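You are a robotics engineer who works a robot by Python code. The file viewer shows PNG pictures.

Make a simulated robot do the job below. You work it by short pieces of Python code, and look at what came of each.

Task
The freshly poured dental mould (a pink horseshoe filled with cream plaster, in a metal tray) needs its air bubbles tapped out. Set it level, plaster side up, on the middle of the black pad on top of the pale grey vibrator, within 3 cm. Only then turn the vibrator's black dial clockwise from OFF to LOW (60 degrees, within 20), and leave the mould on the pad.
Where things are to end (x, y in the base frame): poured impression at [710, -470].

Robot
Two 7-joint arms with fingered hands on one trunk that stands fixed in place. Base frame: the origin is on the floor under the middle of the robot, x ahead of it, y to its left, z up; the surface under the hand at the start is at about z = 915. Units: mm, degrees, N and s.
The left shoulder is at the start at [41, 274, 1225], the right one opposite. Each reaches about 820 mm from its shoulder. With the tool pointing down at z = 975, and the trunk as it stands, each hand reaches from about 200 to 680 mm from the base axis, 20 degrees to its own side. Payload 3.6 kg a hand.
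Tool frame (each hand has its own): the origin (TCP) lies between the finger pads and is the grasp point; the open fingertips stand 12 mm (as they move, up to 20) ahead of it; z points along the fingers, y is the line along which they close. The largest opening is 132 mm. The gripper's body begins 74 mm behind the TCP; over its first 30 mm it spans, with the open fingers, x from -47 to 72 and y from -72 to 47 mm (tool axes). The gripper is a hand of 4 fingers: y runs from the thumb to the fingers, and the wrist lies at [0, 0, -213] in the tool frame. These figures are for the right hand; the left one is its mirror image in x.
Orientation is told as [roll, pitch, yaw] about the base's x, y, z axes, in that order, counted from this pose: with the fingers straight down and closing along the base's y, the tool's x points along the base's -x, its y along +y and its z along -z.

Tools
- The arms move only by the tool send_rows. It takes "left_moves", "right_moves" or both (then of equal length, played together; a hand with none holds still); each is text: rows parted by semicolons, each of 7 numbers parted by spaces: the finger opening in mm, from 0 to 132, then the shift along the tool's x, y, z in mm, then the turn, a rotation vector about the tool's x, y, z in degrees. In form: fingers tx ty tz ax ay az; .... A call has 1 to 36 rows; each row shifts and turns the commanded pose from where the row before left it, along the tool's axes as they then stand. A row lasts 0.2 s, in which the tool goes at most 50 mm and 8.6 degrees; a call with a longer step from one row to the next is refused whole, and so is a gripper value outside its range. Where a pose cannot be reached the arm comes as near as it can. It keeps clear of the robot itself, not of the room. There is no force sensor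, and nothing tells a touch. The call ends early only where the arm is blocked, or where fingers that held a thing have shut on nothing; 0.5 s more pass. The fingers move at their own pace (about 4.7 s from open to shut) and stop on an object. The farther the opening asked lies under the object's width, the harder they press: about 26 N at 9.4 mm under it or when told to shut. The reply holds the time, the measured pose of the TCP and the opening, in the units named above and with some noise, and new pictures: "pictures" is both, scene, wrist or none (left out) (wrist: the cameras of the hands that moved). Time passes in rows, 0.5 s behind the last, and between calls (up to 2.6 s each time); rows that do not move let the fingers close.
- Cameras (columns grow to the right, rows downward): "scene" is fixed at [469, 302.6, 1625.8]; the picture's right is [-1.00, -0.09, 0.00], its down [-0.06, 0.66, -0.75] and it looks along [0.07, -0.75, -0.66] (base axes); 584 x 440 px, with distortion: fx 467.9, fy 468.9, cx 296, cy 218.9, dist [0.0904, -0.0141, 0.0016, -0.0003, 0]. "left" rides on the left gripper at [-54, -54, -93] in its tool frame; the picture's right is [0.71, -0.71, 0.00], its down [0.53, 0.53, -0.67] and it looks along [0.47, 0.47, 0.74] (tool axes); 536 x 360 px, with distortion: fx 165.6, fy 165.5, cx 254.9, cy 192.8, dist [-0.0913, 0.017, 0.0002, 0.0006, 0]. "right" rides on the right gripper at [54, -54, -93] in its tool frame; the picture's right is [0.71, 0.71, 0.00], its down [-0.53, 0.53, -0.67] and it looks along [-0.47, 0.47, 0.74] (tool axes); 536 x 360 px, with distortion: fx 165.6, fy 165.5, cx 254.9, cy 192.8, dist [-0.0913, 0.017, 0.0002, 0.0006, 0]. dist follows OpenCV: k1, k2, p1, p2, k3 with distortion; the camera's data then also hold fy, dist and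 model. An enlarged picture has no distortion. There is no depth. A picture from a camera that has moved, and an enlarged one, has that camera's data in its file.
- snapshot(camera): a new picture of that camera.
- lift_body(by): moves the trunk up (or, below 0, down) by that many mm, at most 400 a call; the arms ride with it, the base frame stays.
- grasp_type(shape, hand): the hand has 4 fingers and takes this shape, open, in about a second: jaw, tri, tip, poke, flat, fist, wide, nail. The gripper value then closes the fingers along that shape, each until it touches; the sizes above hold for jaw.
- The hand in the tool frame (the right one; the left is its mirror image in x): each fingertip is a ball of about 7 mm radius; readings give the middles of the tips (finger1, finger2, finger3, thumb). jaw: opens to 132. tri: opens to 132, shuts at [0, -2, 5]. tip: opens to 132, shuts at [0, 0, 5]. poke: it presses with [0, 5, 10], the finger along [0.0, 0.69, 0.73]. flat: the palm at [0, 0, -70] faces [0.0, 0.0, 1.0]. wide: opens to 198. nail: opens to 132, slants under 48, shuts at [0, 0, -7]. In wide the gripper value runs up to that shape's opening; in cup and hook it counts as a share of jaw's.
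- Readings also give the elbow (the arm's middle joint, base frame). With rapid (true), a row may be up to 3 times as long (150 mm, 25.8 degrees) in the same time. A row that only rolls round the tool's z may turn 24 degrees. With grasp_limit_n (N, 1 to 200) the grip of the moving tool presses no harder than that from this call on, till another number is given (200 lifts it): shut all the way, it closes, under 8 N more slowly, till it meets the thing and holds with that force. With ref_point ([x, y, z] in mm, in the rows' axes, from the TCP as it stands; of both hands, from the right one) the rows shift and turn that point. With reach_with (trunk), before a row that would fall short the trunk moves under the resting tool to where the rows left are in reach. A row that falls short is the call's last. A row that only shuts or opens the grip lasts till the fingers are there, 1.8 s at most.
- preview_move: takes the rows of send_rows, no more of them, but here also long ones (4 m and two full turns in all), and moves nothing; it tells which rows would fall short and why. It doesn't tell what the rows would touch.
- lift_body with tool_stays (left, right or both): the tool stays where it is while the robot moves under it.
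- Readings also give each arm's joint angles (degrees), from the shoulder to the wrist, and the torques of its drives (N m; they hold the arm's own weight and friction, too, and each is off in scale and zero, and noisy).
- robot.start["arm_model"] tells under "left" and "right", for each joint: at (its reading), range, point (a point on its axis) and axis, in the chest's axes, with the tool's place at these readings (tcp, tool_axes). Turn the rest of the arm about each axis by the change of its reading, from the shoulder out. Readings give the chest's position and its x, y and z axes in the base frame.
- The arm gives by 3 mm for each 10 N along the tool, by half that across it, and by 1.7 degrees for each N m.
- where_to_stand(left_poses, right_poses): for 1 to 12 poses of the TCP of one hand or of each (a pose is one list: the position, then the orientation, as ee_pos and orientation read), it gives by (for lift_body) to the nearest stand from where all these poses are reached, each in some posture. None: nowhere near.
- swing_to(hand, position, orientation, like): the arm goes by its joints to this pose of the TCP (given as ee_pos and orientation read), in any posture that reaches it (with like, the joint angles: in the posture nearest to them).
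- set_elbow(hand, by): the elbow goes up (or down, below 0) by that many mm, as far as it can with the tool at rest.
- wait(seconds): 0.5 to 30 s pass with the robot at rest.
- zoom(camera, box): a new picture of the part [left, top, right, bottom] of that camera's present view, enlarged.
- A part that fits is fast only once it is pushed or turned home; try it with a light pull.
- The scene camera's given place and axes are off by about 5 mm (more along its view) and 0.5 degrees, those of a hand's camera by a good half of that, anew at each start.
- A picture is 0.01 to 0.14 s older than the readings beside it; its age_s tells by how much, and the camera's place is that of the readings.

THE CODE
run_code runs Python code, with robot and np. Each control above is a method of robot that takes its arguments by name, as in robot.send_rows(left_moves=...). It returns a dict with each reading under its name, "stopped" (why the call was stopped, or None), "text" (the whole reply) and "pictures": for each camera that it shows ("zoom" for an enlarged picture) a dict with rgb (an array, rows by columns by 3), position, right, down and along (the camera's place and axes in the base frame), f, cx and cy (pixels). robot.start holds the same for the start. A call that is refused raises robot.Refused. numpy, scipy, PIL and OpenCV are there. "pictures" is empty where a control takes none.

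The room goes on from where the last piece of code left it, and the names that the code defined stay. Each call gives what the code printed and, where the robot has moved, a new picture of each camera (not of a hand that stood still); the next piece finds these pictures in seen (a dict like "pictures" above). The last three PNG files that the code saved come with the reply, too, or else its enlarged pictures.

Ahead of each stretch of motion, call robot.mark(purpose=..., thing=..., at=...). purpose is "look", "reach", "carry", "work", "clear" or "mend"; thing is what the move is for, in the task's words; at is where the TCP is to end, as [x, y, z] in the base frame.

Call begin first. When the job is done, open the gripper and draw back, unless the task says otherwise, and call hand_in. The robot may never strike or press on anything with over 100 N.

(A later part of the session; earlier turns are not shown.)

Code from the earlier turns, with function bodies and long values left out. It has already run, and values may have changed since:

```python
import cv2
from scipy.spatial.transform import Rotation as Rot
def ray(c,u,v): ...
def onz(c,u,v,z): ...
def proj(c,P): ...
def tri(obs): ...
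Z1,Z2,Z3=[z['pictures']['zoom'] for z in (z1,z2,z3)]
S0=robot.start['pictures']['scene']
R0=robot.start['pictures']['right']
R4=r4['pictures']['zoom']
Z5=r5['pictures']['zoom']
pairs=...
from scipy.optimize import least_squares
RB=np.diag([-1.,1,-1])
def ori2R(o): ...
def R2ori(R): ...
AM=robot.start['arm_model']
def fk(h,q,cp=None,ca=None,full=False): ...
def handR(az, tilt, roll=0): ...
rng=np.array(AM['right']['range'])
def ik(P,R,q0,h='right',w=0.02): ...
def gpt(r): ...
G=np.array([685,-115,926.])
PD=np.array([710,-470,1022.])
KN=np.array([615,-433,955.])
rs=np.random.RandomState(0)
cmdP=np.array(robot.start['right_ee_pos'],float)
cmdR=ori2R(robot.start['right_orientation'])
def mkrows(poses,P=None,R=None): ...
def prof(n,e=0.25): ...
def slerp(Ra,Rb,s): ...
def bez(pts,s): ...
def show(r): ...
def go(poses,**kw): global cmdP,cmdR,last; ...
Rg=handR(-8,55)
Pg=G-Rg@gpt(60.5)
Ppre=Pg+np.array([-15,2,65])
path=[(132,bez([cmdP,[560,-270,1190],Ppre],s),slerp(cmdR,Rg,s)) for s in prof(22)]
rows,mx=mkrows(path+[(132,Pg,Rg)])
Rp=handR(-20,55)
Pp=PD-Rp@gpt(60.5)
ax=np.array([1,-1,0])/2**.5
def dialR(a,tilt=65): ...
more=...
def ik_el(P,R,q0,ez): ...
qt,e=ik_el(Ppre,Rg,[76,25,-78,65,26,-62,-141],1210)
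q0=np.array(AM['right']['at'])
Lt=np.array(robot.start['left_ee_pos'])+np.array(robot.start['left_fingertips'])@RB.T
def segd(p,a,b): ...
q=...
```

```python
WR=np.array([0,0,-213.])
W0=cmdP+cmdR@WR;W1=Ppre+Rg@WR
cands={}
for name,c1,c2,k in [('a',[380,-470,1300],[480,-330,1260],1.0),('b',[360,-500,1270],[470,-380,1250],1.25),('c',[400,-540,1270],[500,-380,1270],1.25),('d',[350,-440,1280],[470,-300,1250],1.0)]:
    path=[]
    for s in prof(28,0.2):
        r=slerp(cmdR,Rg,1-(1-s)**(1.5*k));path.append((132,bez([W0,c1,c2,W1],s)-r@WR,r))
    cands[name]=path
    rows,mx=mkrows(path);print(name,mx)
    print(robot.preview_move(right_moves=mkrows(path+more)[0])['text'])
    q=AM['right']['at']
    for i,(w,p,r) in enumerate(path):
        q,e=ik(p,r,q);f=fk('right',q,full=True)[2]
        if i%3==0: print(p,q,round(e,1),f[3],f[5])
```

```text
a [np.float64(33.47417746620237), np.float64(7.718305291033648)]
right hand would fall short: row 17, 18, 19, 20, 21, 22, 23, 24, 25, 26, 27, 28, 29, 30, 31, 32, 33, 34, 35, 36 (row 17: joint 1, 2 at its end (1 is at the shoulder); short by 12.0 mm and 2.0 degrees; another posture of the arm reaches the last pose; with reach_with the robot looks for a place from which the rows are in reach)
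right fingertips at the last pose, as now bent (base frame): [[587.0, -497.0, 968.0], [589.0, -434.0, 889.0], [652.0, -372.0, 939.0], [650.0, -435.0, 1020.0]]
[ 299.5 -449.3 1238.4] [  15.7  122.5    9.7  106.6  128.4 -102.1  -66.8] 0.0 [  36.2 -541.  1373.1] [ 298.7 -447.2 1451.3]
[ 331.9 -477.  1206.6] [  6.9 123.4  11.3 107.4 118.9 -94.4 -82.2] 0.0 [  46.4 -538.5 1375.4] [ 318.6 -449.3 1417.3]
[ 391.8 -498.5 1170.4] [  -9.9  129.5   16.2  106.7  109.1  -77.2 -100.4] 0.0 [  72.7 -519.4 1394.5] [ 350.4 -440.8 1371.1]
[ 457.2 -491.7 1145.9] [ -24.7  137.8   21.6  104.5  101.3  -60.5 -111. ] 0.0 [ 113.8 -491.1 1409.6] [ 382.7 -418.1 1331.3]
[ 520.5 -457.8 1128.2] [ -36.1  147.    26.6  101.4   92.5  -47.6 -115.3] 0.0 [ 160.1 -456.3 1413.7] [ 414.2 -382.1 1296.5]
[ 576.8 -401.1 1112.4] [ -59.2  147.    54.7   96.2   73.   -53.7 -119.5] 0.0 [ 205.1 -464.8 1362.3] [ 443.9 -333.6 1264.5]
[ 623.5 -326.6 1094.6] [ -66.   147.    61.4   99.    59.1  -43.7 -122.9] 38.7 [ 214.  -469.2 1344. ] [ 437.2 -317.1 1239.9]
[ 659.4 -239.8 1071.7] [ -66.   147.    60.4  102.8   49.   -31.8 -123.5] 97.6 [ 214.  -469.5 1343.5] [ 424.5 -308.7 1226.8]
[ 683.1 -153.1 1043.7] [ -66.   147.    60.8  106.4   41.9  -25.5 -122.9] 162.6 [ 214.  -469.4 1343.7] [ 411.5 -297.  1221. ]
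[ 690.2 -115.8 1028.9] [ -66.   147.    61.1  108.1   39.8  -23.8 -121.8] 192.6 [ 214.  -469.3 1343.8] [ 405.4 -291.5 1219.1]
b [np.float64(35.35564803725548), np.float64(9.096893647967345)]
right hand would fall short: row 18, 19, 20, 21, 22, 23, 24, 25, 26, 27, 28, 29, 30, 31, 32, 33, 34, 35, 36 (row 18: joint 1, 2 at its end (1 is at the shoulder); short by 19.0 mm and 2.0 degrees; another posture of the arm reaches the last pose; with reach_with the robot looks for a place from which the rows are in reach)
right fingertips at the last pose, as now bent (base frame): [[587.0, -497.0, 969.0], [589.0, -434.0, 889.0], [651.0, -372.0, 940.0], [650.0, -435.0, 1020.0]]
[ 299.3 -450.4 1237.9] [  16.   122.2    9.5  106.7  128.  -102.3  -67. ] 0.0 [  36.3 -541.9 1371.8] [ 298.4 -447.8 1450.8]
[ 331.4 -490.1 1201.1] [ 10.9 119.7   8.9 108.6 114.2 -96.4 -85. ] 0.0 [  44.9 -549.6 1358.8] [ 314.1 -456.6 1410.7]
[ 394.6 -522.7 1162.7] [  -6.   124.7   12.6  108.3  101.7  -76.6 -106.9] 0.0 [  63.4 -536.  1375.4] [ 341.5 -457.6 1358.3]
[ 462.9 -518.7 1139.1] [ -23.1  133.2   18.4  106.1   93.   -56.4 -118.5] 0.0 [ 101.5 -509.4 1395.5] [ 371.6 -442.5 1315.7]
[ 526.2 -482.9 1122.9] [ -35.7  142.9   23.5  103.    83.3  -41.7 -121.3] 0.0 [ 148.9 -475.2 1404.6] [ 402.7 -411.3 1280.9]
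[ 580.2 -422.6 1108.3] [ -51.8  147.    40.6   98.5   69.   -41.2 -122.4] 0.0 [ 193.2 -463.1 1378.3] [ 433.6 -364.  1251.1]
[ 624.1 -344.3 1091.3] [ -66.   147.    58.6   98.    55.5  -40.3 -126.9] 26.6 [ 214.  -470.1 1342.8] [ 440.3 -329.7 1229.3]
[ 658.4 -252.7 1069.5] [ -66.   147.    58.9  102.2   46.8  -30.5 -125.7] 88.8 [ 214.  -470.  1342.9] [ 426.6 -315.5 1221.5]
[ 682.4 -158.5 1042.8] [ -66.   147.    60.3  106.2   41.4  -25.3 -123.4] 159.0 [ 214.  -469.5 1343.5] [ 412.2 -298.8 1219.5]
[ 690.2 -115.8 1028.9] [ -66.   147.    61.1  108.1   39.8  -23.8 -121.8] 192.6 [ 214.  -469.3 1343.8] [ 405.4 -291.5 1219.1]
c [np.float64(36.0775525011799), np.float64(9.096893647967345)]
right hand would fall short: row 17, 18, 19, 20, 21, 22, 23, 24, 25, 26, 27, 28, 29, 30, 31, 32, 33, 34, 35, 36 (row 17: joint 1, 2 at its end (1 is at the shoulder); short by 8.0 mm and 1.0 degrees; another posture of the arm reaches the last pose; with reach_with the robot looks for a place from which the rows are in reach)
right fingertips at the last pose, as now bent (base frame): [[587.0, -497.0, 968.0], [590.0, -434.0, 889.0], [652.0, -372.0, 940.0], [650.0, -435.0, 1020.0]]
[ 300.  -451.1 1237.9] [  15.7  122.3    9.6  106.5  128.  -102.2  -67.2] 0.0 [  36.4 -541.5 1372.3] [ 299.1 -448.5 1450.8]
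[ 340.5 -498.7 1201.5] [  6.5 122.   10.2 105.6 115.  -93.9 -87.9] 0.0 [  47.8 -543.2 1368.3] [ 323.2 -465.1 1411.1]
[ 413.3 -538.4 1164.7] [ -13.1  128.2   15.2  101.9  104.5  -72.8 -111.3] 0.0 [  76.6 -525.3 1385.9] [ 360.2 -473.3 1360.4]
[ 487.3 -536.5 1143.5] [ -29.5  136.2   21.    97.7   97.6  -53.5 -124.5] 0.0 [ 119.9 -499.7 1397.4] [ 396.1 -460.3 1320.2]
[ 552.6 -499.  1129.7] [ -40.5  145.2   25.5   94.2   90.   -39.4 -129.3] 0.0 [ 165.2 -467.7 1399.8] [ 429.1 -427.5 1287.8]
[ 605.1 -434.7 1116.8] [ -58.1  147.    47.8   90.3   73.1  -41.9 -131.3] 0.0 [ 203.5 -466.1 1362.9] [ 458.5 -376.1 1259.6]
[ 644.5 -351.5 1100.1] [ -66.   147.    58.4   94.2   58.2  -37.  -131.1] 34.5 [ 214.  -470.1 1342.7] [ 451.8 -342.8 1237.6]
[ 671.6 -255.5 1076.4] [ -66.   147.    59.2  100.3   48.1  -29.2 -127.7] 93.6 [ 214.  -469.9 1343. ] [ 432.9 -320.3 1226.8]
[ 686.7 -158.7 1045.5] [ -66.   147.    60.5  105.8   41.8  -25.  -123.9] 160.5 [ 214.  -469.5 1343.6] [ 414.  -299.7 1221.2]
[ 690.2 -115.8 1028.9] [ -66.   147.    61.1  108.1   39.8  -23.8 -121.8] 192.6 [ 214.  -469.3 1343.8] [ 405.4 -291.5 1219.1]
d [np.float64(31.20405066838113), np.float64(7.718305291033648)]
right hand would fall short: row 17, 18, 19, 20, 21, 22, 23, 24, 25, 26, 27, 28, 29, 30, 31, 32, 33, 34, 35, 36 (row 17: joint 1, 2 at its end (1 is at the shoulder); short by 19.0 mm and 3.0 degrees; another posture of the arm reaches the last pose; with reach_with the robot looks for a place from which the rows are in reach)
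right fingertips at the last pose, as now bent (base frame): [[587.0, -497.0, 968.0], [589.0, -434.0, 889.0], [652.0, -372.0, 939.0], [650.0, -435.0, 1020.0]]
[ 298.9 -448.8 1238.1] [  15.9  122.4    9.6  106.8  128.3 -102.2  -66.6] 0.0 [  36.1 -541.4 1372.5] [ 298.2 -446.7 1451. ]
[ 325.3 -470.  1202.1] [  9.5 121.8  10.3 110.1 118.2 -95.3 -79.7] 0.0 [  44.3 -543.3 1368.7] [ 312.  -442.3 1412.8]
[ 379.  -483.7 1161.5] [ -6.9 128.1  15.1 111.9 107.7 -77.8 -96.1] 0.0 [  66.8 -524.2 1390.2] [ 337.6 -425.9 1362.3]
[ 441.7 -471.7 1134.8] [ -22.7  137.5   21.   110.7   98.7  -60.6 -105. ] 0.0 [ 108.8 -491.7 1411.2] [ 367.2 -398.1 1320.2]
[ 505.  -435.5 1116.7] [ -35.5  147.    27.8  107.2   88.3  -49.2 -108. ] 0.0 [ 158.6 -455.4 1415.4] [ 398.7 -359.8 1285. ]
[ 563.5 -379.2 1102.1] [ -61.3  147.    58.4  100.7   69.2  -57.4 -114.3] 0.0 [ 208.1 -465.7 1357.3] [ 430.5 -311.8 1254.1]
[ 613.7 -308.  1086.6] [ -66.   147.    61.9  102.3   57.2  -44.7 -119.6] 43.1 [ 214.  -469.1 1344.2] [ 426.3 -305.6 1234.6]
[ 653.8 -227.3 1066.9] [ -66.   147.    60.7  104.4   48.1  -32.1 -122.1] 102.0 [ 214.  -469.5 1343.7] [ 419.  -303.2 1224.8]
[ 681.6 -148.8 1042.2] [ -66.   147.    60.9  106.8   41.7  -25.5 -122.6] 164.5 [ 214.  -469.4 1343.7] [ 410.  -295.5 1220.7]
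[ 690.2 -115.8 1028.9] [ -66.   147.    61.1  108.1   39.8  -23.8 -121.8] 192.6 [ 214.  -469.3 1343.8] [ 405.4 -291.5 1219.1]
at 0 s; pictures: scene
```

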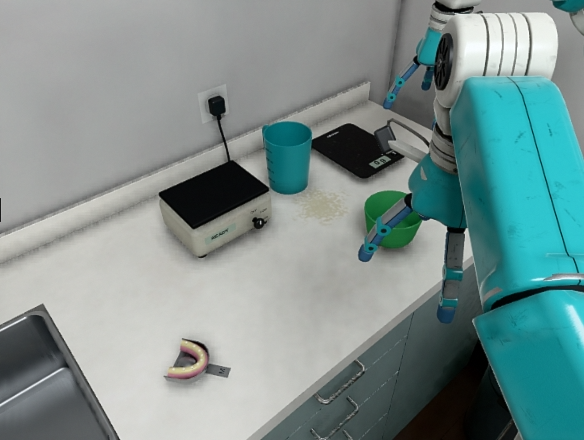

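```python
print('jug base',onz(S0,289,183,915),'top',tri([(S0,288,133),(R0,86,143)]))
print('bowl',tri([(S0,393,210),(R0,243,108)]))
HP=np.array([[73,0,5],[0,73,5],[-73,0,5],[0,-73,5],[70,-70,-93]],float)
for T,az,ti in [([660,-220,1150],-8,55),([670,-190,1130],-8,55),([640,-250,1160],-12,52)]:
  T=np.array(T,float);RT=handR(az,ti)
  for ez in (1270,1310):
    qt,e=ik_el(T,RT,[83,40,-78,75,33,-68,-141],ez);print(T,ez,qt,round(e,2))
    for s in np.linspace(.2,1,9):
        p,r,pts=fk('right',q0+(qt-q0)*s,full=True);tp=p+HP@r.T
        print('    ',p,tp[tp[:,2].argmin()],round(min(segd(l+[0,0,dz],pts[3],pts[5]) for l in Lt for dz in (0,50,100))))
    q=qt
    for w,p,r in [(0,Ppre,Rg)]+more:
        q,e=ik(p,r,q);f=fk('right',q,full=True)[2];print('  >',p,q,round(e,1),f[3])
```

```text
77.1   60.8  -78.    63.6   50.   -44.1 -164. ] 0.0 [ 284.5 -477.9 1217.9]
  > [ 669.2 -447.  1119.9] [  80.8   72.3  -76.    87.1   48.7  -57.  -156.3] 0.0 [ 245.1 -513.4 1255.8]
  > [ 558.4 -376.4  995. ] [  77.8   49.9  -92.9   98.    29.5 -108.2 -131.5] 0.0 [ 315.2 -432.8 1191.9]
  > [ 615. -433.  955.] [  74.4   47.8  -94.9   79.3   26.1  -91.9 -135.7] 0.0 [ 315.2 -428.6 1170.3]
  > [ 615. -433.  955.] [ 58.7  62.3 -78.3  96.5   4.8 -73.3 -84.9] 0.0 [ 248.9 -506.4 1146.7]
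[ 660. -220. 1150.] 1310 [ 100.5   54.5  -90.2   93.6   52.   -64.  -142.1] 0.0
     [ 362.4 -493.3 1190.9] [ 292.8 -506.3 1172.3] 375
     [ 401.8 -496.9 1161.8] [ 336.3 -519.8 1138.6] 377
     [ 445.  -486.  1135.4] [ 385.9 -520.6 1109.8] 365
     [ 489.9 -461.5 1115.1] [ 440.4 -509.  1089.7] 339
     [ 533.9 -425.6 1103.3] [ 482.1 -383.7 1073. ] 305
     [ 574.7 -380.9 1101. ] [ 518.1 -357.5 1060.8] 265
     [ 610.2 -330.1 1108.6] [ 554.9 -329.6 1060.7] 222
     [ 639.  -275.8 1125.4] [ 591.9 -300.  1074.9] 182
     [ 660. -220. 1150.] [ 627.6 -267.6 1104.8] 147
  > [ 690.2 -115.8 1028.9] [  92.1   30.8  -93.4   74.9   41.3  -62.1 -132.1] 0.0 [ 354.6 -316.1 1233.7]
  > [ 705.2 -117.8  963.9] [  86.1   25.2  -95.7   65.3   36.4  -56.2 -130.2] 0.0 [ 356.  -297.8 1190.6]
  > [ 705.2 -147.8 1063.9] [  94.2   35.7  -92.4   74.8   45.3  -59.8 -137.7] 0.0 [ 349.3 -337.5 1253. ]
  > [ 729.2 -477.  1099.9] [  88.2   62.8  -92.3   64.    59.5  -41.8 -163.1] 0.0 [ 284.  -472.3 1262.7]
  > [ 729.2 -477.  1059.9] [  84.5   61.3  -92.8   63.7   54.8  -39.1 -158.2] 0.0 [ 287.7 -471.5 1243.9]
  > [ 669.2 -447.  1119.9] [  90.7   73.   -91.2   87.2   51.7  -51.8 -151. ] 0.0 [ 245.  -506.2 1285.7]
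  > [ 558.4 -376.4  995. ] [  86.9   48.5 -105.7   97.9   38.3 -103.2 -123.8] 0.0 [ 324.8 -415.4 1228.6]
  > [ 615. -433.  955.] [  81.9   46.4 -107.8   79.2   34.4  -88.  -129.1] 0.0 [ 325.9 -413.4 1199.3]
  > [ 615. -433.  955.] [ 68.2  62.9 -92.3  96.6   8.3 -72.4 -76.7] 0.0 [ 263.8 -498.6 1179. ]
[ 670. -190. 1130.] 1270 [  92.9   48.   -80.8   89.5   46.3  -69.1 -144.4] 0.0
     [ 364.2 -497.2 1188.4] [ 294.7 -510.5 1170. ] 379
     [ 404.6 -502.2 1156.8] [ 338.9 -525.3 1134.2] 381
     [ 449.  -491.8 1127.4] [ 389.5 -526.5 1102.6] 371
     [ 495.3 -466.5 1103.9] [ 445.2 -514.1 1079.6] 345
     [ 541.  -428.3 1089. ] [ 488.8 -386.4 1059.5] 310
     [ 583.7 -379.4 1084.3] [ 526.5 -356.  1045.1] 266
     [ 620.8 -322.  1090.2] [ 564.6 -321.4 1043.3] 222
     [ 650.2 -258.3 1106. ] [ 602.4 -282.5 1056.2] 178
     [ 670. -190. 1130.] [ 637.6 -237.6 1084.8] 130
  > [ 690.2 -115.8 1028.9] [  87.    30.7  -85.    74.9   36.8  -65.7 -137. ] 0.0 [ 354.1 -323.3 1209.5]
  > [ 705.2 -117.8  963.9] [  81.7   25.4  -87.4   65.3   31.9  -59.  -135.2] 0.0 [ 353.3 -304.8 1170.1]
  > [ 705.2 -147.8 1063.9] [  89.    35.5  -83.6   74.8   40.9  -63.6 -142.4] 0.0 [ 349.9 -344.1 1229. ]
  > [ 729.2 -477.  1099.9] [  82.8   62.6  -81.6   64.    55.6  -45.6 -166.6] 0.0 [ 283.  -477.3 1244.3]
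  > [ 729.2 -477.  1059.9] [  79.2   61.1  -82.2   63.6   51.5  -42.7 -162.3] 0.0 [ 285.3 -476.5 1225.5]
  > [ 669.2 -447.  1119.9] [  83.6   72.6  -80.4   87.2   49.6  -55.5 -154.7] 0.0 [ 244.9 -511.8 1264.6]
  > [ 558.4 -376.4  995. ] [  80.4   49.7  -96.5   97.9   32.1 -106.9 -129.2] 0.0 [ 318.1 -428.6 1202.6]
  > [ 615. -433.  955.] [  76.6   47.5  -98.6   79.3   28.5  -90.9 -133.8] 0.0 [ 318.4 -424.9 1178.8]
  > [ 615. -433.  955.] [ 61.4  62.6 -82.4  96.5   5.8 -73.1 -82.4] 0.0 [ 253.2 -504.8 1156.4]
[ 670. -190. 1130.] 1310 [ 102.2   48.4  -94.9   89.5   51.6  -62.2 -137.8] 0.0
     [ 366.7 -493.8 1184.7] [ 296.8 -504.9 1166. ] 380
     [ 408.7 -495.  1151.4] [ 342.4 -515.3 1128.2] 381
     [ 454.4 -479.8 1121.1] [ 393.9 -511.8 1095.1] 367
     [ 501.  -450.  1097.5] [ 449.6 -495.1 1071.3] 338
     [ 545.8 -408.4 1083.2] [ 494.3 -364.2 1056. ] 300
     [ 586.6 -358.7 1079.5] [ 529.5 -333.  1041.5] 255
     [ 621.5 -304.  1086.5] [ 565.2 -301.7 1039.8] 212
     [ 649.6 -247.1 1103.7] [ 601.7 -270.5 1053.6] 172
     [ 670. -190. 1130.] [ 637.6 -237.6 1084.8] 130
  > [ 690.2 -115.8 1028.9] [  94.4   30.6  -97.2   74.9   43.3  -60.4 -130. ] 0.0 [ 354.4 -311.9 1244.1]
  > [ 705.2 -117.8  963.9] [  88.1   25.   -99.3   65.3   38.4  -54.8 -128.1] 0.0 [ 356.8 -293.8 1199.3]
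  > [ 705.2 -147.8 1063.9] [  96.4   35.5  -96.3   74.8   47.2  -58.  -135.7] 0.0 [ 348.7 -333.5 1263.3]
  > [ 729.2 -477.  1099.9] [  90.6   62.7  -96.9   64.    61.2  -40.1 -161.7] 0.0 [ 284.7 -469.4 1270.6]
  > [ 729.2 -477.  1059.9] [  86.8   61.1  -97.4   63.6   56.3  -37.5 -156.4] 0.0 [ 289.  -468.6 1251.6]
  > [ 669.2 -447.  1119.9] [  93.9   72.9  -96.    87.2   52.5  -50.2 -149.3] 0.0 [ 245.3 -503.1 1294.7]
  > [ 558.4 -376.4  995. ] [  89.7   47.7 -109.7   97.8   40.9 -101.3 -121.5] 0.0 [ 327.4 -408.2 1239.7]
  > [ 615. -433.  955.] [  84.2   45.6 -111.8   79.1   37.   -86.6 -127.1] 0.0 [ 329.  -407.3 1207.9]
  > [ 615. -433.  955.] [ 71.1  62.7 -96.5  96.5   9.3 -72.1 -74.3] 0.0 [ 268.2 -495.  1188.4]
[ 640. -250. 1160.] 1270 [  89.3   57.2  -71.3   96.8   50.4  -76.9 -149.7] 0.0
     [ 353.4 -493.5 1198. ] [ 284.1 -510.  1181.2] 370
     [ 387.8 -500.6 1173. ] [ 322.9 -527.7 1152.5] 372
     [ 426.2 -495.4 1149.9] [ 368.2 -534.2 1127.8] 364
     [ 467.3 -478.  1131.6] [ 421.5 -425.7 1108.8] 344
     [ 509.  -449.3 1120.2] [ 455.3 -410.6 1089.1] 313
     [ 549.4 -410.7 1117.3] [ 491.3 -389.8 1078. ] 275
     [ 586.  -363.6 1123.2] [ 528.7 -363.9 1077.8] 233
     [ 616.9 -309.6 1137.9] [ 566.4 -332.6 1090.2] 190
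     [ 640. -250. 1160.] [ 602.  -294.7 1116.2] 151
  > [ 690.2 -115.8 1028.9] [  83.4   30.2  -79.    74.9   33.5  -68.  -140.6] 0.0 [ 352.9 -326.1 1192. ]
  > [ 705.2 -117.8  963.9] [  78.5   25.1  -81.7   65.3   28.6  -60.8 -138.7] 0.0 [ 350.7 -307.9 1155.4]
  > [ 705.2 -147.8 1063.9] [  85.4   34.9  -77.5   74.7   37.7  -66.1 -145.8] 0.0 [ 349.7 -346.5 1211.7]
  > [ 729.2 -477.  1099.9] [  79.    62.   -74.    63.9   52.8  -48.2 -169.2] 0.0 [ 282.7 -479.3 1230.7]
  > [ 729.2 -477.  1059.9] [  75.4   60.5  -74.7   63.6   48.9  -45.2 -165.3] 0.0 [ 284.  -478.6 1212. ]
  > [ 669.2 -447.  1119.9] [  78.7   71.9  -72.7   87.1   48.   -58.2 -157.5] 0.0 [ 245.3 -514.4 1248.9]
  > [ 558.4 -376.4  995. ] [  75.8   49.9  -90.1   98.    27.5 -109.1 -133.3] 0.0 [ 313.  -435.5 1183.8]
  > [ 615. -433.  955.] [  72.7   47.9  -92.1   79.3   24.3  -92.6 -137.3] 0.0 [ 312.8 -431.1 1163.7]
  > [ 615. -433.  955.] [ 56.5  61.9 -75.2  96.5   4.  -73.4 -86.7] 0.0 [ 245.5 -507.4 1139. ]
[ 640. -250. 1160.] 1310 [  99.2   58.8  -85.8   96.9   55.5  -69.8 -144.1] 0.0
     [ 355.4 -491.1 1195.5] [ 285.9 -505.5 1178. ] 371
     [ 391.1 -495.6 1169.2] [ 325.7 -520.1 1147.7] 373
     [ 430.7 -487.  1145.4] [ 371.7 -523.3 1121.8] 362
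     [ 472.4 -466.2 1127.1] [ 422.9 -514.9 1103.9] 339
     [ 513.9 -435.  1116.2] [ 460.9 -393.9 1086.7] 306
     [ 553.  -395.4 1114.1] [ 495.2 -372.3 1075.6] 268
     [ 588. -350. 1121.] [ 530.6 -348.6 1075.5] 226
     [ 617.3 -300.9 1136.6] [ 566.8 -323.1 1088.6] 186
     [ 640. -250. 1160.] [ 602.  -294.7 1116.2] 150
  > [ 690.2 -115.8 1028.9] [  90.4   30.9  -90.6   74.9   39.8  -63.4 -133.8] 0.0 [ 354.6 -318.9 1225.6]
  > [ 705.2 -117.8  963.9] [  84.6   25.4  -92.9   65.3   34.9  -57.2 -131.9] 0.0 [ 355.3 -300.5 1183.7]
  > [ 705.2 -147.8 1063.9] [  92.4   35.7  -89.4   74.8   43.8  -61.1 -139.3] 0.0 [ 349.7 -340.1 1245. ]
  > [ 729.2 -477.  1099.9] [  86.4   62.8  -88.7   64.    58.2  -43.1 -164.3] 0.0 [ 283.6 -474.3 1256.6]
  > [ 729.2 -477.  1059.9] [  82.7   61.3  -89.2   63.7   53.7  -40.4 -159.6] 0.0 [ 286.8 -473.5 1237.8]
  > [ 669.2 -447.  1119.9] [  88.3   73.   -87.6   87.2   51.   -53.1 -152.2] 0.0 [ 244.9 -508.4 1278.7]
  > [ 558.4 -376.4  995. ] [  84.7   49.  -102.6   97.9   36.2 -104.5 -125.6] 0.0 [ 322.6 -420.3 1219.9]
  > [ 615. -433.  955.] [  80.1   46.8 -104.7   79.2   32.4  -89.  -130.7] 0.0 [ 323.4 -417.7 1192.5]
  > [ 615. -433.  955.] [ 66.   62.9 -89.   96.6   7.5 -72.7 -78.6] 0.0 [ 260.2 -501.  1171.6]
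at 0 s; pictures: none, as the robot has not moved
```

```python
JT=tri([(S0,288,133),(R0,86,143)]);print('jug top',JT)
T=np.array([660,-220,1155.]);qt,e=ik_el(T,Rg,[100,54,-90,93,52,-64,-142],1312)
dm=1e9
for s in np.linspace(0,1,41):
    p,r=fk('right',q0+(qt-q0)*s)
    for tp in p+HP@r.T:
        dm=min(dm,np.hypot(max(0,np.linalg.norm(tp[:2]-JT[0][:2])-60),max(0,tp[2]-JT[0][2])))
print('jug clearance',dm,qt)
if dm>45:
    robot.mark(purpose='reach',thing='dental mould',at=[float(x) for x in Pg])
    last=robot.swing_to(hand='right',position=T.tolist(),orientation=R2ori(Rg).tolist(),like=qt.tolist())
    cmdP,cmdR=T.copy(),Rg.copy();show(last);print(R2ori(Rg))
```

```text
jug top (array([ 574.1, -651.5, 1047.4]), [np.float64(3.6564799357614883), np.float64(3.6564799357611135)])
jug clearance 112.44766589154345 [ 100.9   54.6  -89.9   93.5   52.6  -64.2 -142.7]
stopped None
clock 4.0
right_ee_pos [660.1, -220.1, 1153.7]
right_orientation [-45.4, 35.3, 111.8]
right_grip_width 132.2
right_fingertips [[73.0, 0.3, 4.8], [-0.1, 71.3, 4.7], [-72.3, 0.2, 4.9], [0.1, -72.8, 5.1]]
right_joint angles [100.0, 54.6, -88.3, 93.4, 52.2, -65.0, -143.3]
right_joint torques [10.68, 3.05, 3.61, -1.71, -0.24, -0.02, 0.01]
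right_elbow [307.2, -420.4, 1309.6]
chest position [5.1, 0.6, 1195.5]
[-45.3  35.4 111.8]
at 4 s; pictures: scene, right
```

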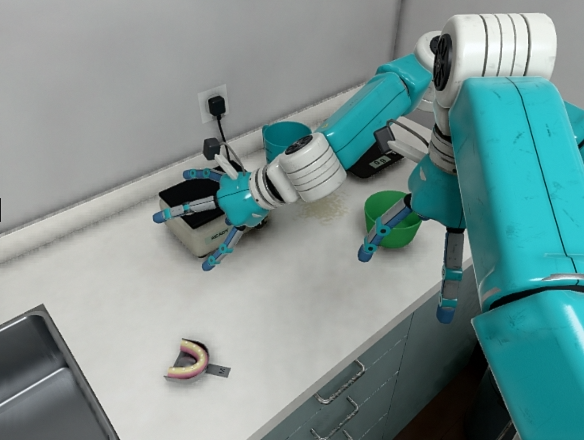

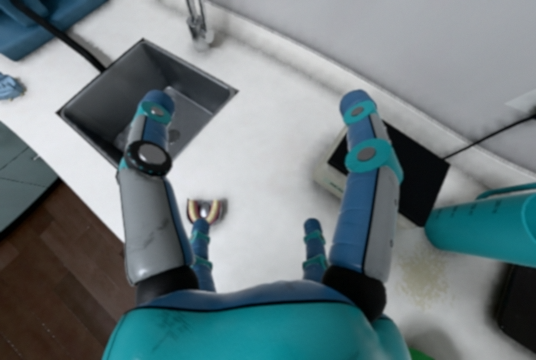

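```python
def zm(cam,box): return robot.zoom(camera=cam,box=[int(b) for b in box])['pictures']['zoom']
A0=seen['right']
A1=zm('right',[168,186,246,238]);A2=zm('right',[300,110,480,231]);A3=zm('scene',[140,160,300,280])
print(robot.preview_move(right_moves=mkrows([(132,Ppre,Rg)]+more)[0])['text'])
for t in last['right_fingertips']: print(proj(A3,np.array(last['right_ee_pos'])+ori2R(last['right_orientation'])@t))
```

```text
every row is in reach
right fingertips at the last pose, as now bent (base frame): [[587.0, -498.0, 968.0], [589.0, -435.0, 888.0], [651.0, -373.0, 939.0], [649.0, -436.0, 1019.0]]
[186.1  57.8]
[333.1 227.9]
[252.1 389.5]
[ 79.3 212.7]
at 4 s; pictures: scene, 076_zoom.png, 077_zoom.png, 078_zoom.png
```

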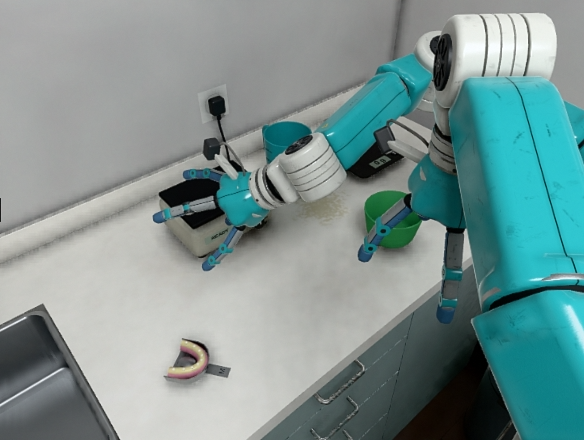

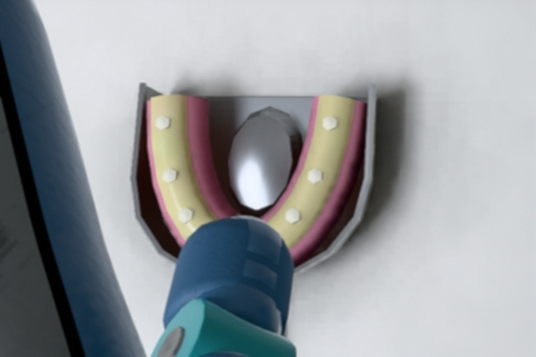

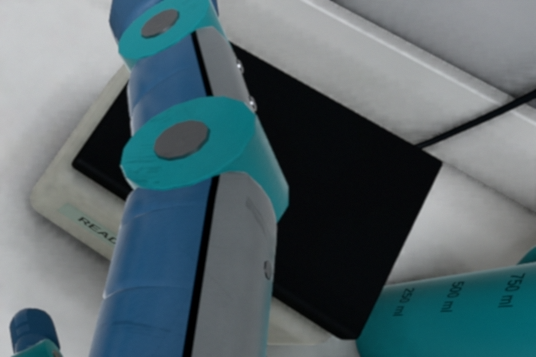

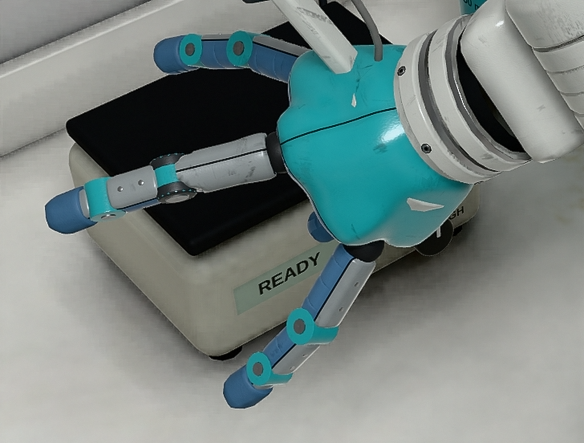

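```python
new={'b1':(330,123),'b2':(315,176),'b3':(293,216),'b7':(186,215),'b8':(170,175),'b9':(163,122),'wall end':(373,85)}
for k,c in new.items():
    a,b=pairs[k];print(k,tri([(R4,*b),(A1,*c)]),tri([(Z1,*a),(R4,*b),(A1,*c)])[0])
print('wall +y',tri([(Z1,81,326),(A1,142,84)]))
for p in [(142,84),(134,178),(138,218),(160,251),(373,85),(368,180),(357,220),(328,254)]: print(p,onz(A1,*p,933))
print('pad corners')
pc=[tri([(Z2,186,305),(A2,72,165)]),tri([(Z2,336,39),(A2,442,163)]),tri([(Z2,483,152),(A2,353,340)])]
print(pc,(pc[0][0]+pc[1][0])/2)
print('sink corner',tri([(Z5,151,87),(A0,239,90)]))
```

```text
b1 (array([ 691.6, -144.2,  943.8]), [np.float64(1.5028770982322317), np.float64(1.502877098232014)]) [ 694.1 -142.7  941.6]
b2 (array([ 676.2, -138.2,  943.9]), [np.float64(1.72144813023011), np.float64(1.7214481302300435)]) [ 678.7 -136.8  941.9]
b3 (array([ 665.5, -130.9,  943.6]), [np.float64(1.4881765925787553), np.float64(1.488176592578802)]) [ 667.8 -129.5  941.8]
b7 (array([670.2, -99.7, 943.9]), [np.float64(1.4265476612933552), np.float64(1.426547661293466)]) [672.5 -98.1 941.9]
b8 (array([682.9, -95.6, 943.5]), [np.float64(1.2909610854521876), np.float64(1.2909610854523668)]) [685.  -94.2 941.8]
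b9 (array([699.2, -94.4, 943.4]), [np.float64(1.2687509315312346), np.float64(1.2687509315310945)]) [701.3 -92.9 941.5]
wall end (array([ 702.9, -157. ,  937.2]), [np.float64(1.419062283233859), np.float64(1.4190622832338358)]) [ 705.9 -155.1  934. ]
wall +y (array([717.1, -85. , 932. ]), [np.float64(1.5873750788327619), np.float64(1.5873750788329182)])
(142, 84) [715.2 -85.7 933. ]
(134, 178) [686.  -81.9 933. ]
(138, 218) [673.6 -82.5 933. ]
(160, 251) [662.7 -88.6 933. ]
(373, 85) [ 704.7 -157.4  933. ]
(368, 180) [ 675.2 -153.1  933. ]
(357, 220) [ 663.6 -148.6  933. ]
(328, 254) [ 654.6 -139.   933. ]
pad corners
[(array([ 731.3, -362. ,  999.6]), [np.float64(2.6979439912780334), np.float64(2.697943991277952)]), (array([ 671. , -474.3, 1092.2]), [np.float64(2.5088379330830746), np.float64(2.508837933082845)]), (array([ 595. , -472. , 1027.5]), [np.float64(4.042208284737612), np.float64(4.042208284737555)])] [ 701.1 -418.2 1045.9]
sink corner (array([ 995.6, -225.2,  914.9]), [np.float64(2.5936057349551165), np.float64(2.5936057349549935)])
at 4 s; pictures: none, as the robot has not moved
```

```python
G=np.array([682.5,-117.5,926.]);Pg=G-Rg@gpt(61.5);Ppre=Pg+np.array([-6,1,42])
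path=[(132,bez([cmdP,[680,-125,1085],Ppre],s),Rg) for s in prof(10,0.35)]
print(mkrows(path)[1])
go(path)
B1=zm('right',[180,160,336,265]);B2=zm('scene',[140,295,260,386])
```

```text
[np.float64(27.060043237715547), 0]
stopped None
clock 6.5
right_ee_pos [696.8, -119.2, 1007.0]
right_orientation [-45.4, 35.3, 111.8]
right_grip_width 132.2
right_fingertips [[73.0, 0.3, 4.8], [-0.1, 71.3, 4.7], [-72.3, 0.2, 4.9], [0.1, -72.8, 5.1]]
right_joint angles [89.2, 29.4, -92.5, 71.9, 38.9, -60.7, -132.6]
right_joint torques [11.55, 3.64, 3.37, -0.73, -0.32, -0.06, 0.03]
right_elbow [354.7, -313.9, 1215.2]
chest position [5.1, 0.6, 1195.5]
cmd [ 697.1 -119.4 1006.5] [-45.3  35.4 111.8]
at 7 s; pictures: scene, right, 082_zoom.png, 083_zoom.png
```

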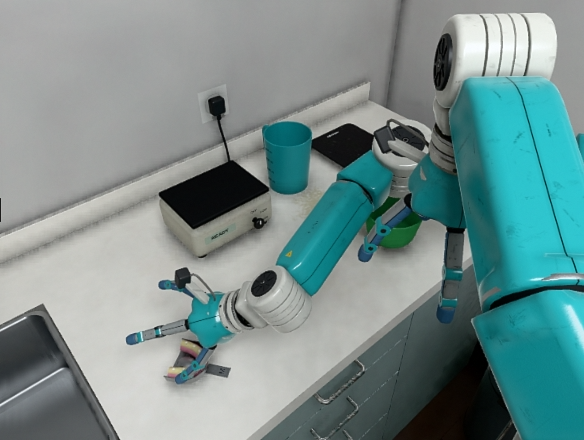

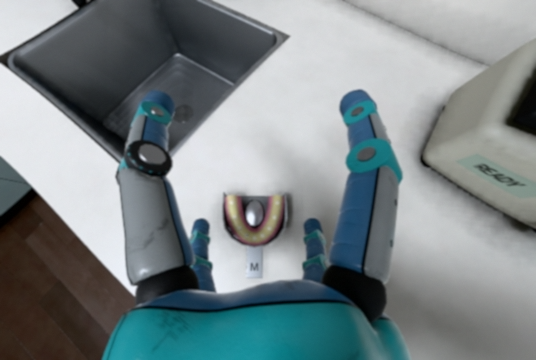

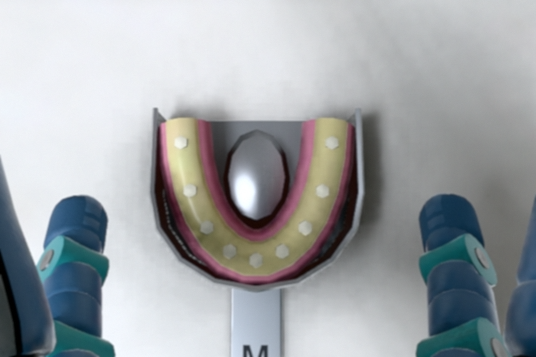

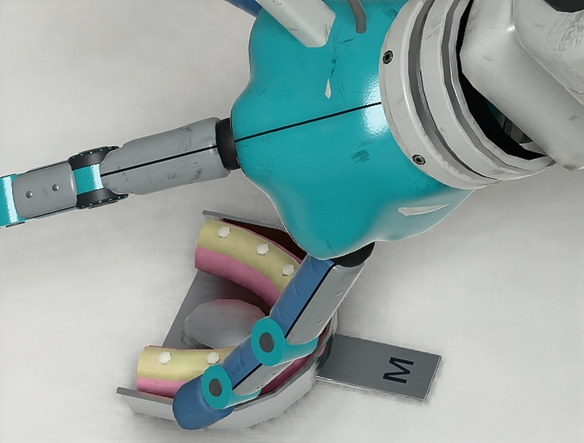

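```python
B0=seen['right']
nb={'b1':(332,143),'b2':(323,191),'b3':(305,228),'b4':(282,251),'b5':(255,260),'b6':(229,251),'b7':(206,228),'b8':(190,190),'b9':(181,142),'wall end':(359,109)}
for k,c in nb.items():
    a,b=pairs[k];o=[(R4,*b),(B1,*c)]+([(A1,*new[k])] if k in new else [])
    print(k,tri(o)[0],tri(o+[(Z1,*a)])[0],tri(o[1:])[0] if k in new else '',onz(B1,*c,942))
for p in [(155,108),(152,194),(160,236),(183,262),(218,281),(256,288),(295,281),(331,262),(355,229),(362,194),(359,109)]: print(p,onz(B1,*p,933))
def tips(r): return np.array(r['right_ee_pos'])+np.array(r['right_fingertips'])@ori2R(r['right_orientation']).T
for t in tips(last): print(t,proj(B1,t),proj(B2,t),proj(B0,t),(t-B1['position'])@B1['along'])
print(B1['f'],B1['position'])
print('sink corner',tri([(A0,239,90),(B0,290,36),(Z5,151,87)]))
B3=zm('right',[400,30,536,240]);B4=zm('right',[228,245,282,282])
```

```text
b1 [ 692.  -144.2  943.7] [ 693.6 -143.3  942.1] [ 693.  -144.9  941.4] [ 693.  -144.8  942. ]
b2 [ 676.6 -138.4  943.8] [ 678.2 -137.5  942.4] [ 677.5 -139.1  941.7] [ 677.6 -139.1  942. ]
b3 [ 665.9 -130.9  943.3] [ 667.4 -130.1  942.2] [ 666.6 -131.4  940.7] [ 666.6 -131.3  942. ]
b4 [ 659.5 -121.7  943.8] [ 661.3 -120.7  942.9]  [ 660.5 -122.8  942. ]
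b5 [ 658.2 -112.9  943.1] [ 660.  -112.1  942.5]  [ 658.9 -113.7  942. ]
b6 [ 662.2 -105.2  943.8] [ 663.9 -104.2  942.8]  [ 662.9 -105.8  942. ]
b7 [670.7 -99.4 943.5] [672.  -98.5 942.2] [671.4 -99.2 939.1] [671.1 -99.3 942. ]
b8 [683.4 -95.5 943.2] [684.7 -94.6 941.9] [684.3 -95.3 939.5] [684.1 -95.6 942. ]
b9 [699.7 -94.3 943.2] [701.  -93.3 941.6] [700.8 -94.1 939.7] [700.5 -94.4 942. ]
wall end [ 703.5 -156.9  936.8] [ 705.4 -155.9  934.6] [ 704.6 -157.6  934.2] [ 703.3 -155.9  942. ]
(155, 108) [715.8 -85.4 933. ]
(152, 194) [685.5 -81.4 933. ]
(160, 236) [670.9 -82.7 933. ]
(183, 262) [661.3 -89.5 933. ]
(218, 281) [ 653.6 -100.4  933. ]
(256, 288) [ 649.6 -112.7  933. ]
(295, 281) [ 650. -126.  933.]
(331, 262) [ 654.3 -138.9  933. ]
(355, 229) [ 663.9 -148.9  933. ]
(362, 194) [ 675.2 -153.4  933. ]
(359, 109) [ 705.1 -157.9  933. ]
[ 722.7 -175.2 1046.3] [ 567.3 -165.5] [123.5 -44.9] [344.9 112.8] 89.51839590532957
[ 665.  -165.5  962.8] [428.5 215.5] [320.9 146.4] [306.4 224.4] 157.5935906462677
[678.8 -65.1 962.3] [ 79.3 217.2] [203.8 406.3] [201.5 224.8] 158.17008332342
[ 737.3  -73.1 1046.4] [ -60.1 -166.2] [-27.9 214.5] [163.2 112.8] 89.55265730277135
544.1 [ 666.  -115.8 1123.3]
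sink corner (array([ 994.6, -225.4,  916.6]), [np.float64(1.9974143565964246), np.float64(1.5378020261359213), np.float64(3.332250516157995)])
at 7 s; pictures: 085_zoom.png, 086_zoom.png
```

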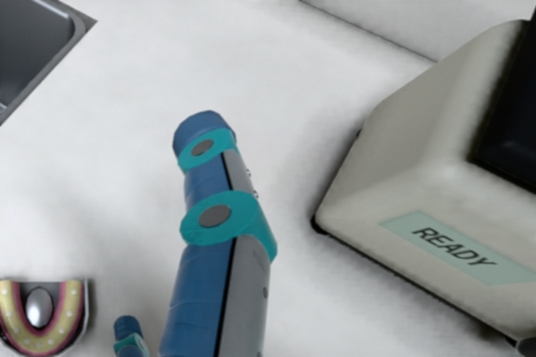

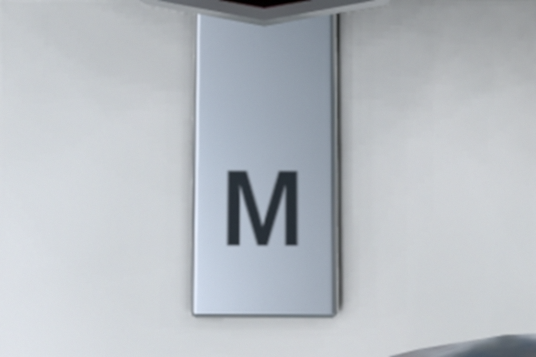

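```python
Rg2=handR(-8.3,55)
G=np.array([683.0,-115.8,927.5])
def tcp_for(Gp,R,w): return np.array(Gp,float)-R@gpt(w/2+10)
P1=tcp_for(G+[0,0,1.5],Rg2,120)
ws=[128,124,120,120,120,120,120]
path=[(w,bez([cmdP,P1+[0,0,22],P1],s),slerp(cmdR,Rg2,s)) for w,s in zip(ws,prof(7,0.35))]
path+=[(116,tcp_for(G+[0,0,1],Rg2,116),Rg2),(112,tcp_for(G+[0,0,.5],Rg2,112),Rg2),(108,tcp_for(G,Rg2,108),Rg2),(104,tcp_for(G,Rg2,106),Rg2),(100,tcp_for(G,Rg2,106),Rg2)]
print(mkrows(path)[1])
go(path)
C1=zm('right',[180,170,336,275]);C2=zm('scene',[140,305,260,396])
```

```text
[np.float64(7.273838661622184), np.float64(0.056919937577209874)]
stopped None
clock 10.4
right_ee_pos [703.0, -119.3, 965.7]
right_orientation [-45.4, 35.3, 111.8]
right_grip_width 95.0
right_fingertips [[52.9, -0.2, 6.0], [-0.5, 58.8, 4.8], [-59.4, 0.3, 5.5], [-0.2, -54.8, 5.1]]
right_joint angles [85.5, 26.0, -93.7, 66.3, 35.6, -57.4, -131.1]
right_joint torques [12.04, 3.56, 3.15, -1.06, -0.38, -0.05, 0.06]
right_elbow [354.0, -304.4, 1188.7]
chest position [5.0, -0.4, 1194.9]
cmd [ 704.2 -118.9  966.9] [-45.3  35.4 111.5]
at 10 s; pictures: scene, right, 088_zoom.png, 089_zoom.png
```

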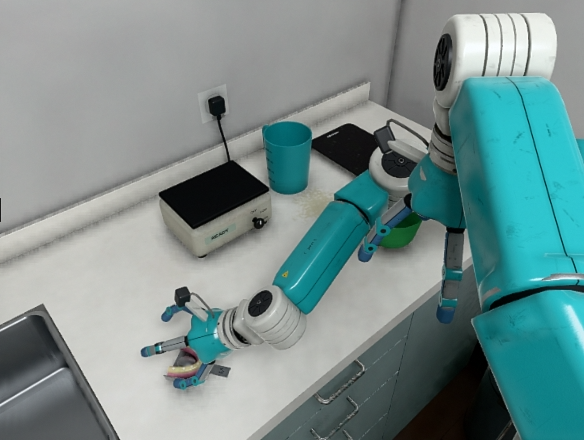

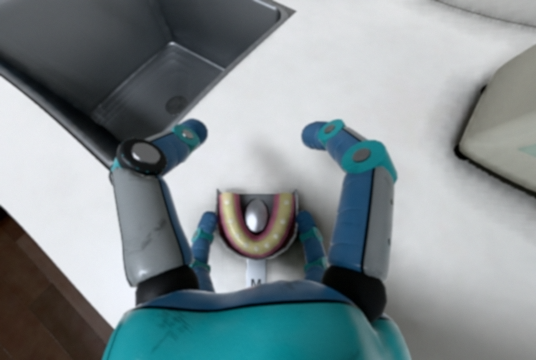

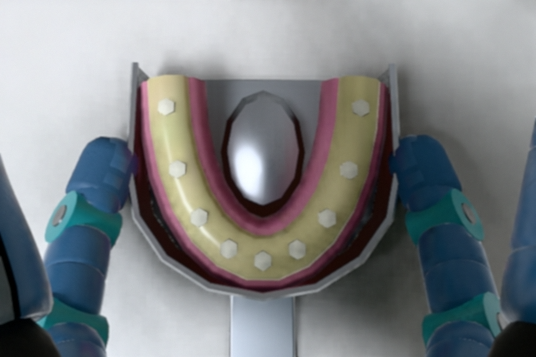

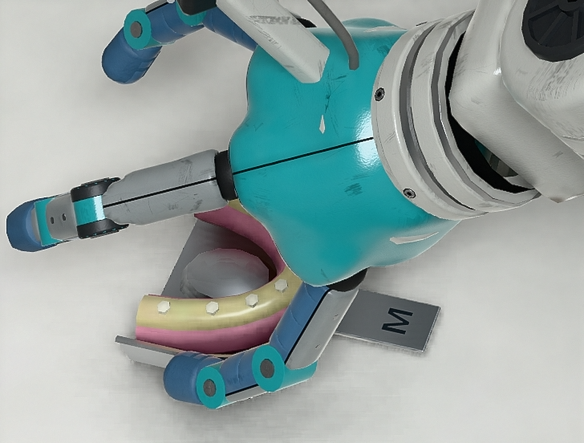

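```python
C0=seen['right'];grasp_read=last
for t in tips(last): print(t,proj(C1,t),proj(C2,t))
C3=zm('scene',[158,355,218,400]);C4=zm('right',[190,195,250,235]);C5=zm('right',[436,50,536,220])
```

```text
[ 724.  -159.9  992.9] [ 461.  -120.6] [134.5  45.2]
[ 677.4 -157.3  928.5] [405.5 160.5] [293.1 173.5]
[689.3 -75.1 928. ] [110.4 159.8] [196.9 383.6]
[734.4 -84.5 994.5] [  44.5 -123.5] [ 30.5 233.4]
at 10 s; pictures: 091_zoom.png, 092_zoom.png, 093_zoom.png
```

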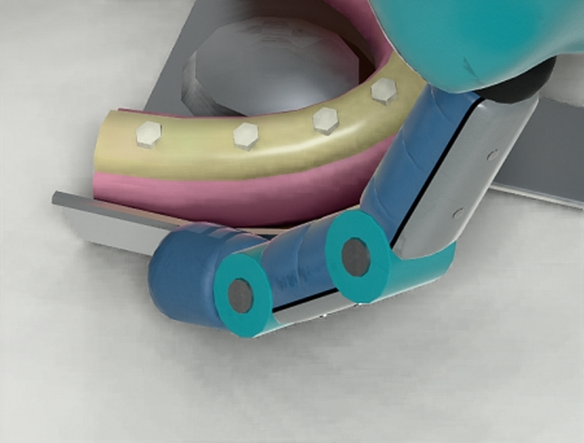

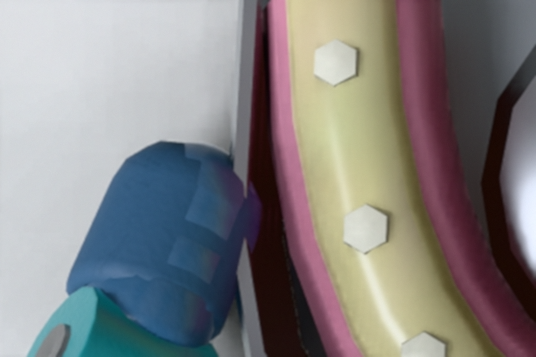

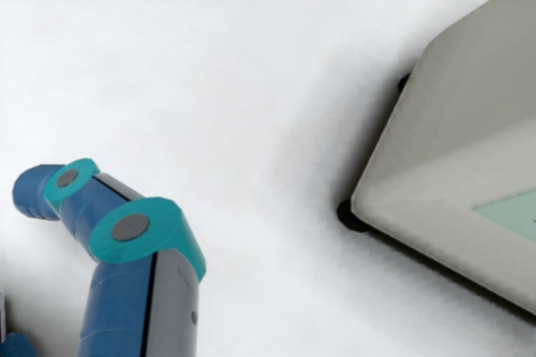

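```python
Pgr=cmdP.copy()
Rp=handR(-18,55)
robot.mark(purpose='carry',thing='dental mould',at=[float(x) for x in tcp_for([710,-470,1021],Rp,106)])
go([(100,Pgr+np.array([0,0,24])*s,Rg2) for s in prof(4,0.4)])
D1=zm('right',[180,170,336,275]);D2=zm('scene',[140,305,260,396])
```

```text
stopped None
clock 11.7
right_ee_pos [704.0, -118.6, 990.4]
right_orientation [-45.4, 35.3, 111.8]
right_grip_width 100.4
right_fingertips [[57.0, -0.1, 5.1], [-0.5, 58.8, 4.8], [-58.6, 0.0, 4.7], [0.6, -56.1, 5.4]]
right_joint angles [87.5, 27.6, -92.8, 68.5, 37.6, -58.8, -132.6]
right_joint torques [12.24, 3.68, 3.33, -1.02, -0.35, -0.1, 0.04]
right_elbow [353.7, -307.9, 1205.4]
chest position [5.0, -0.4, 1194.9]
cmd [ 704.2 -118.9  990.9] [-45.3  35.4 111.5]
at 12 s; pictures: scene, right, 095_zoom.png, 096_zoom.png
```

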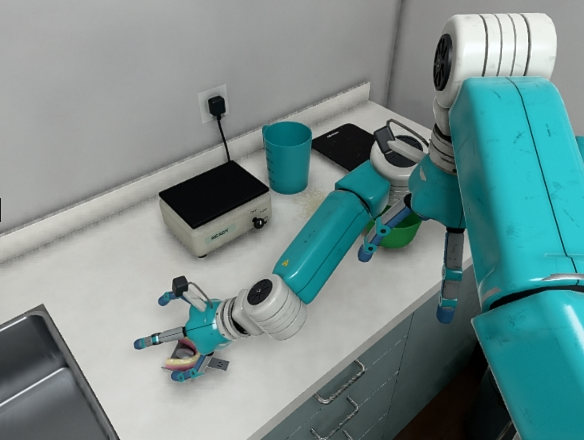

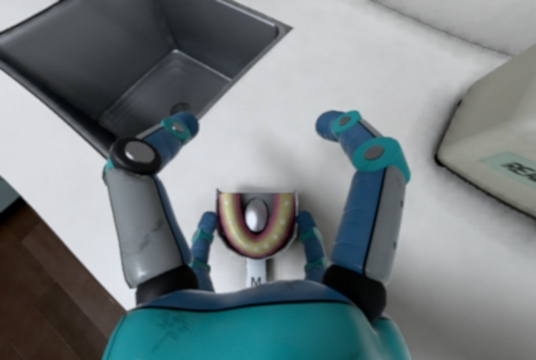

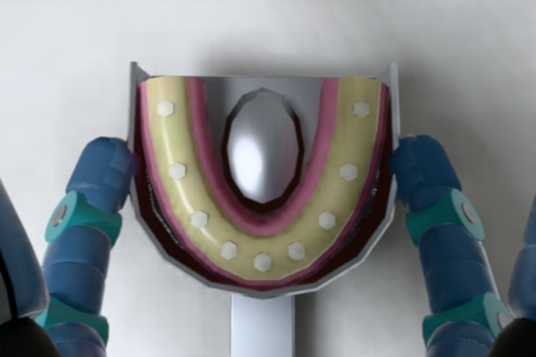

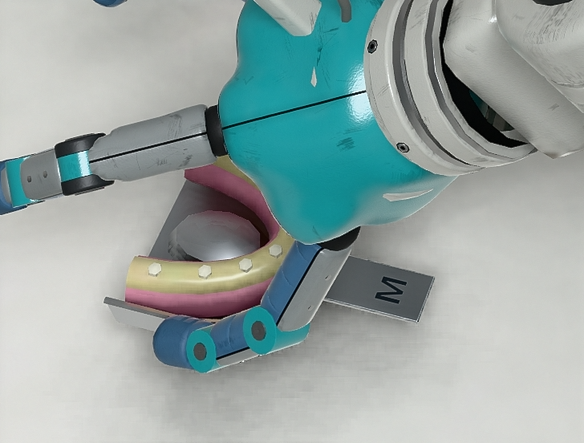

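```python
dP=np.array(last['right_ee_pos'])-np.array(grasp_read['right_ee_pos'])
for nm,a,z,b in [('handle',(441,306),918,(436,277)),('handle2',(423,351),918,(418,322)),('wall end',(115,338),933,(104,299)),('b9',(164,309),942,(154,269))]:
    P=onz(C2,*a,z);e=proj(D2,P+dP);k=proj(D2,P+dP+[0,0,1])-e
    print(nm,P,e,b,'dz',(np.array(b)-e)@k/(k@k))
print('pad near corner',tri([(Z2,186,308),(B3,469,158)]),tri([(A2,72,165),(B3,469,158)]),tri([(Z2,186,308),(B3,469,158),(A2,72,165)]))
print('ready tl',tri([(Z2,231,346),(B3,419,210)]),'bl',tri([(Z2,234,374),(B3,377,225)]))
print('foot',tri([(Z2,220,416),(B3,318,225),(C5,348,216)]))
D3=zm('scene',[172,212,222,250]);D4=zm('scene',[150,182,190,212]);D5=zm('scene',[250,180,290,210])
```

```text
handle [ 617.1 -116.6  918. ] [430.9 267.3] (436, 277) dz -6.1625602299837565
handle2 [619.9 -99.3 918. ] [412.4 312.7] (418, 322) dz -6.077967516964375
wall end [719.3 -86.1 933. ] [ 97.3 298.8] (104, 299) dz -1.3569438144032693
b9 [703.1 -92.8 942. ] [147.4 269. ] (154, 269) dz -1.1080527737553751
pad near corner (array([ 724.6, -344.4, 1014.1]), [np.float64(2.6305252213641475), np.float64(2.6305252213641865)]) (array([ 725.6, -358. , 1006.9]), [np.float64(0.15303481326966106), np.float64(0.15303481326952068)]) (array([ 727.4, -356.6, 1006.4]), [np.float64(4.511219661628991), np.float64(2.412111780992616), np.float64(2.1987890695872183)])
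ready tl (array([ 705.5, -341. ,  993.3]), [np.float64(1.1972257033203384), np.float64(1.1972257033204785)]) bl (array([ 704.2, -335.3,  979. ]), [np.float64(1.6472282973342238), np.float64(1.6472282973343448)])
foot (array([ 720.8, -349.8,  934.4]), [np.float64(1.4705934135285685), np.float64(2.372697035172517), np.float64(1.965509894295919)])
at 12 s; pictures: 098_zoom.png, 099_zoom.png, 100_zoom.png
```

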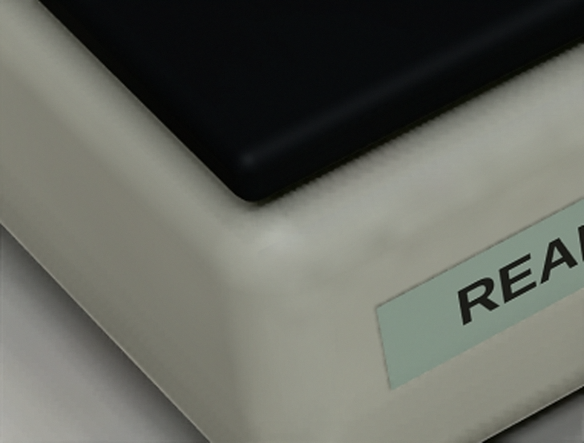

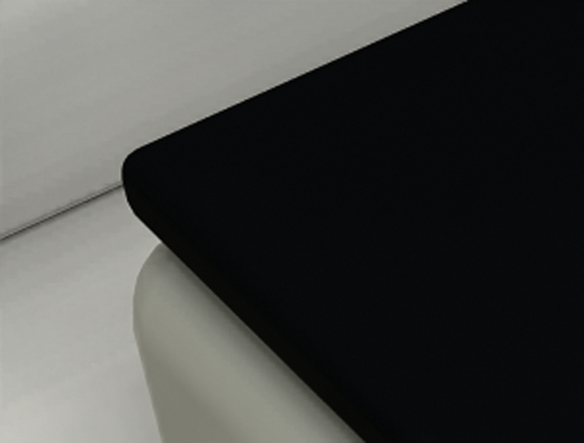

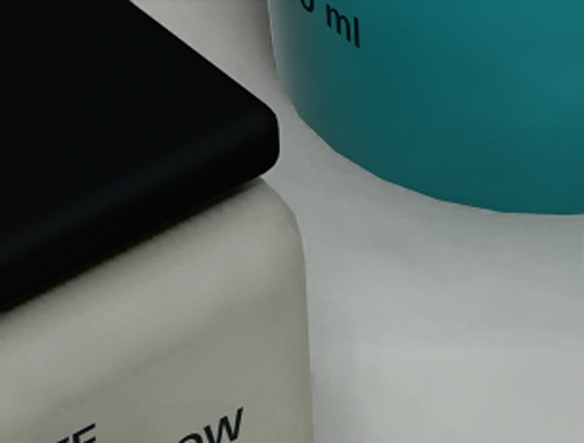

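```python
E1=zm('right',[180,170,336,275]);E2=zm('scene',[140,305,260,396])
def shift(a,b,box):
    l,t,r,bt=box;ga=cv2.cvtColor(a['rgb'],cv2.COLOR_RGB2GRAY).astype(np.float32);gb=cv2.cvtColor(b['rgb'],cv2.COLOR_RGB2GRAY).astype(np.float32)
    m=cv2.matchTemplate(gb,ga[t:bt,l:r],cv2.TM_CCOEFF_NORMED);y,x=np.unravel_index(m.argmax(),m.shape)
    sx=(m[y,x-1]-m[y,x+1])/(2*(m[y,x-1]-2*m[y,x]+m[y,x+1]));sy=(m[y-1,x]-m[y+1,x])/(2*(m[y-1,x]-2*m[y,x]+m[y+1,x]))
    return round(x+sx-l,2),round(y+sy-t,2),round(float(m.max()),3)
print(shift(D2,E2,(365,262,445,330)),shift(D1,E1,(205,60,325,220)),shift(C1,D1,(205,60,325,100)))
```

```text
(np.float64(0.01), np.float64(0.0), 1.0) (np.float64(-0.0), np.float64(0.0), 1.0) (np.float64(20.95), np.float64(-17.09), 0.885)
at 12 s; pictures: 101_zoom.png, 102_zoom.png
```

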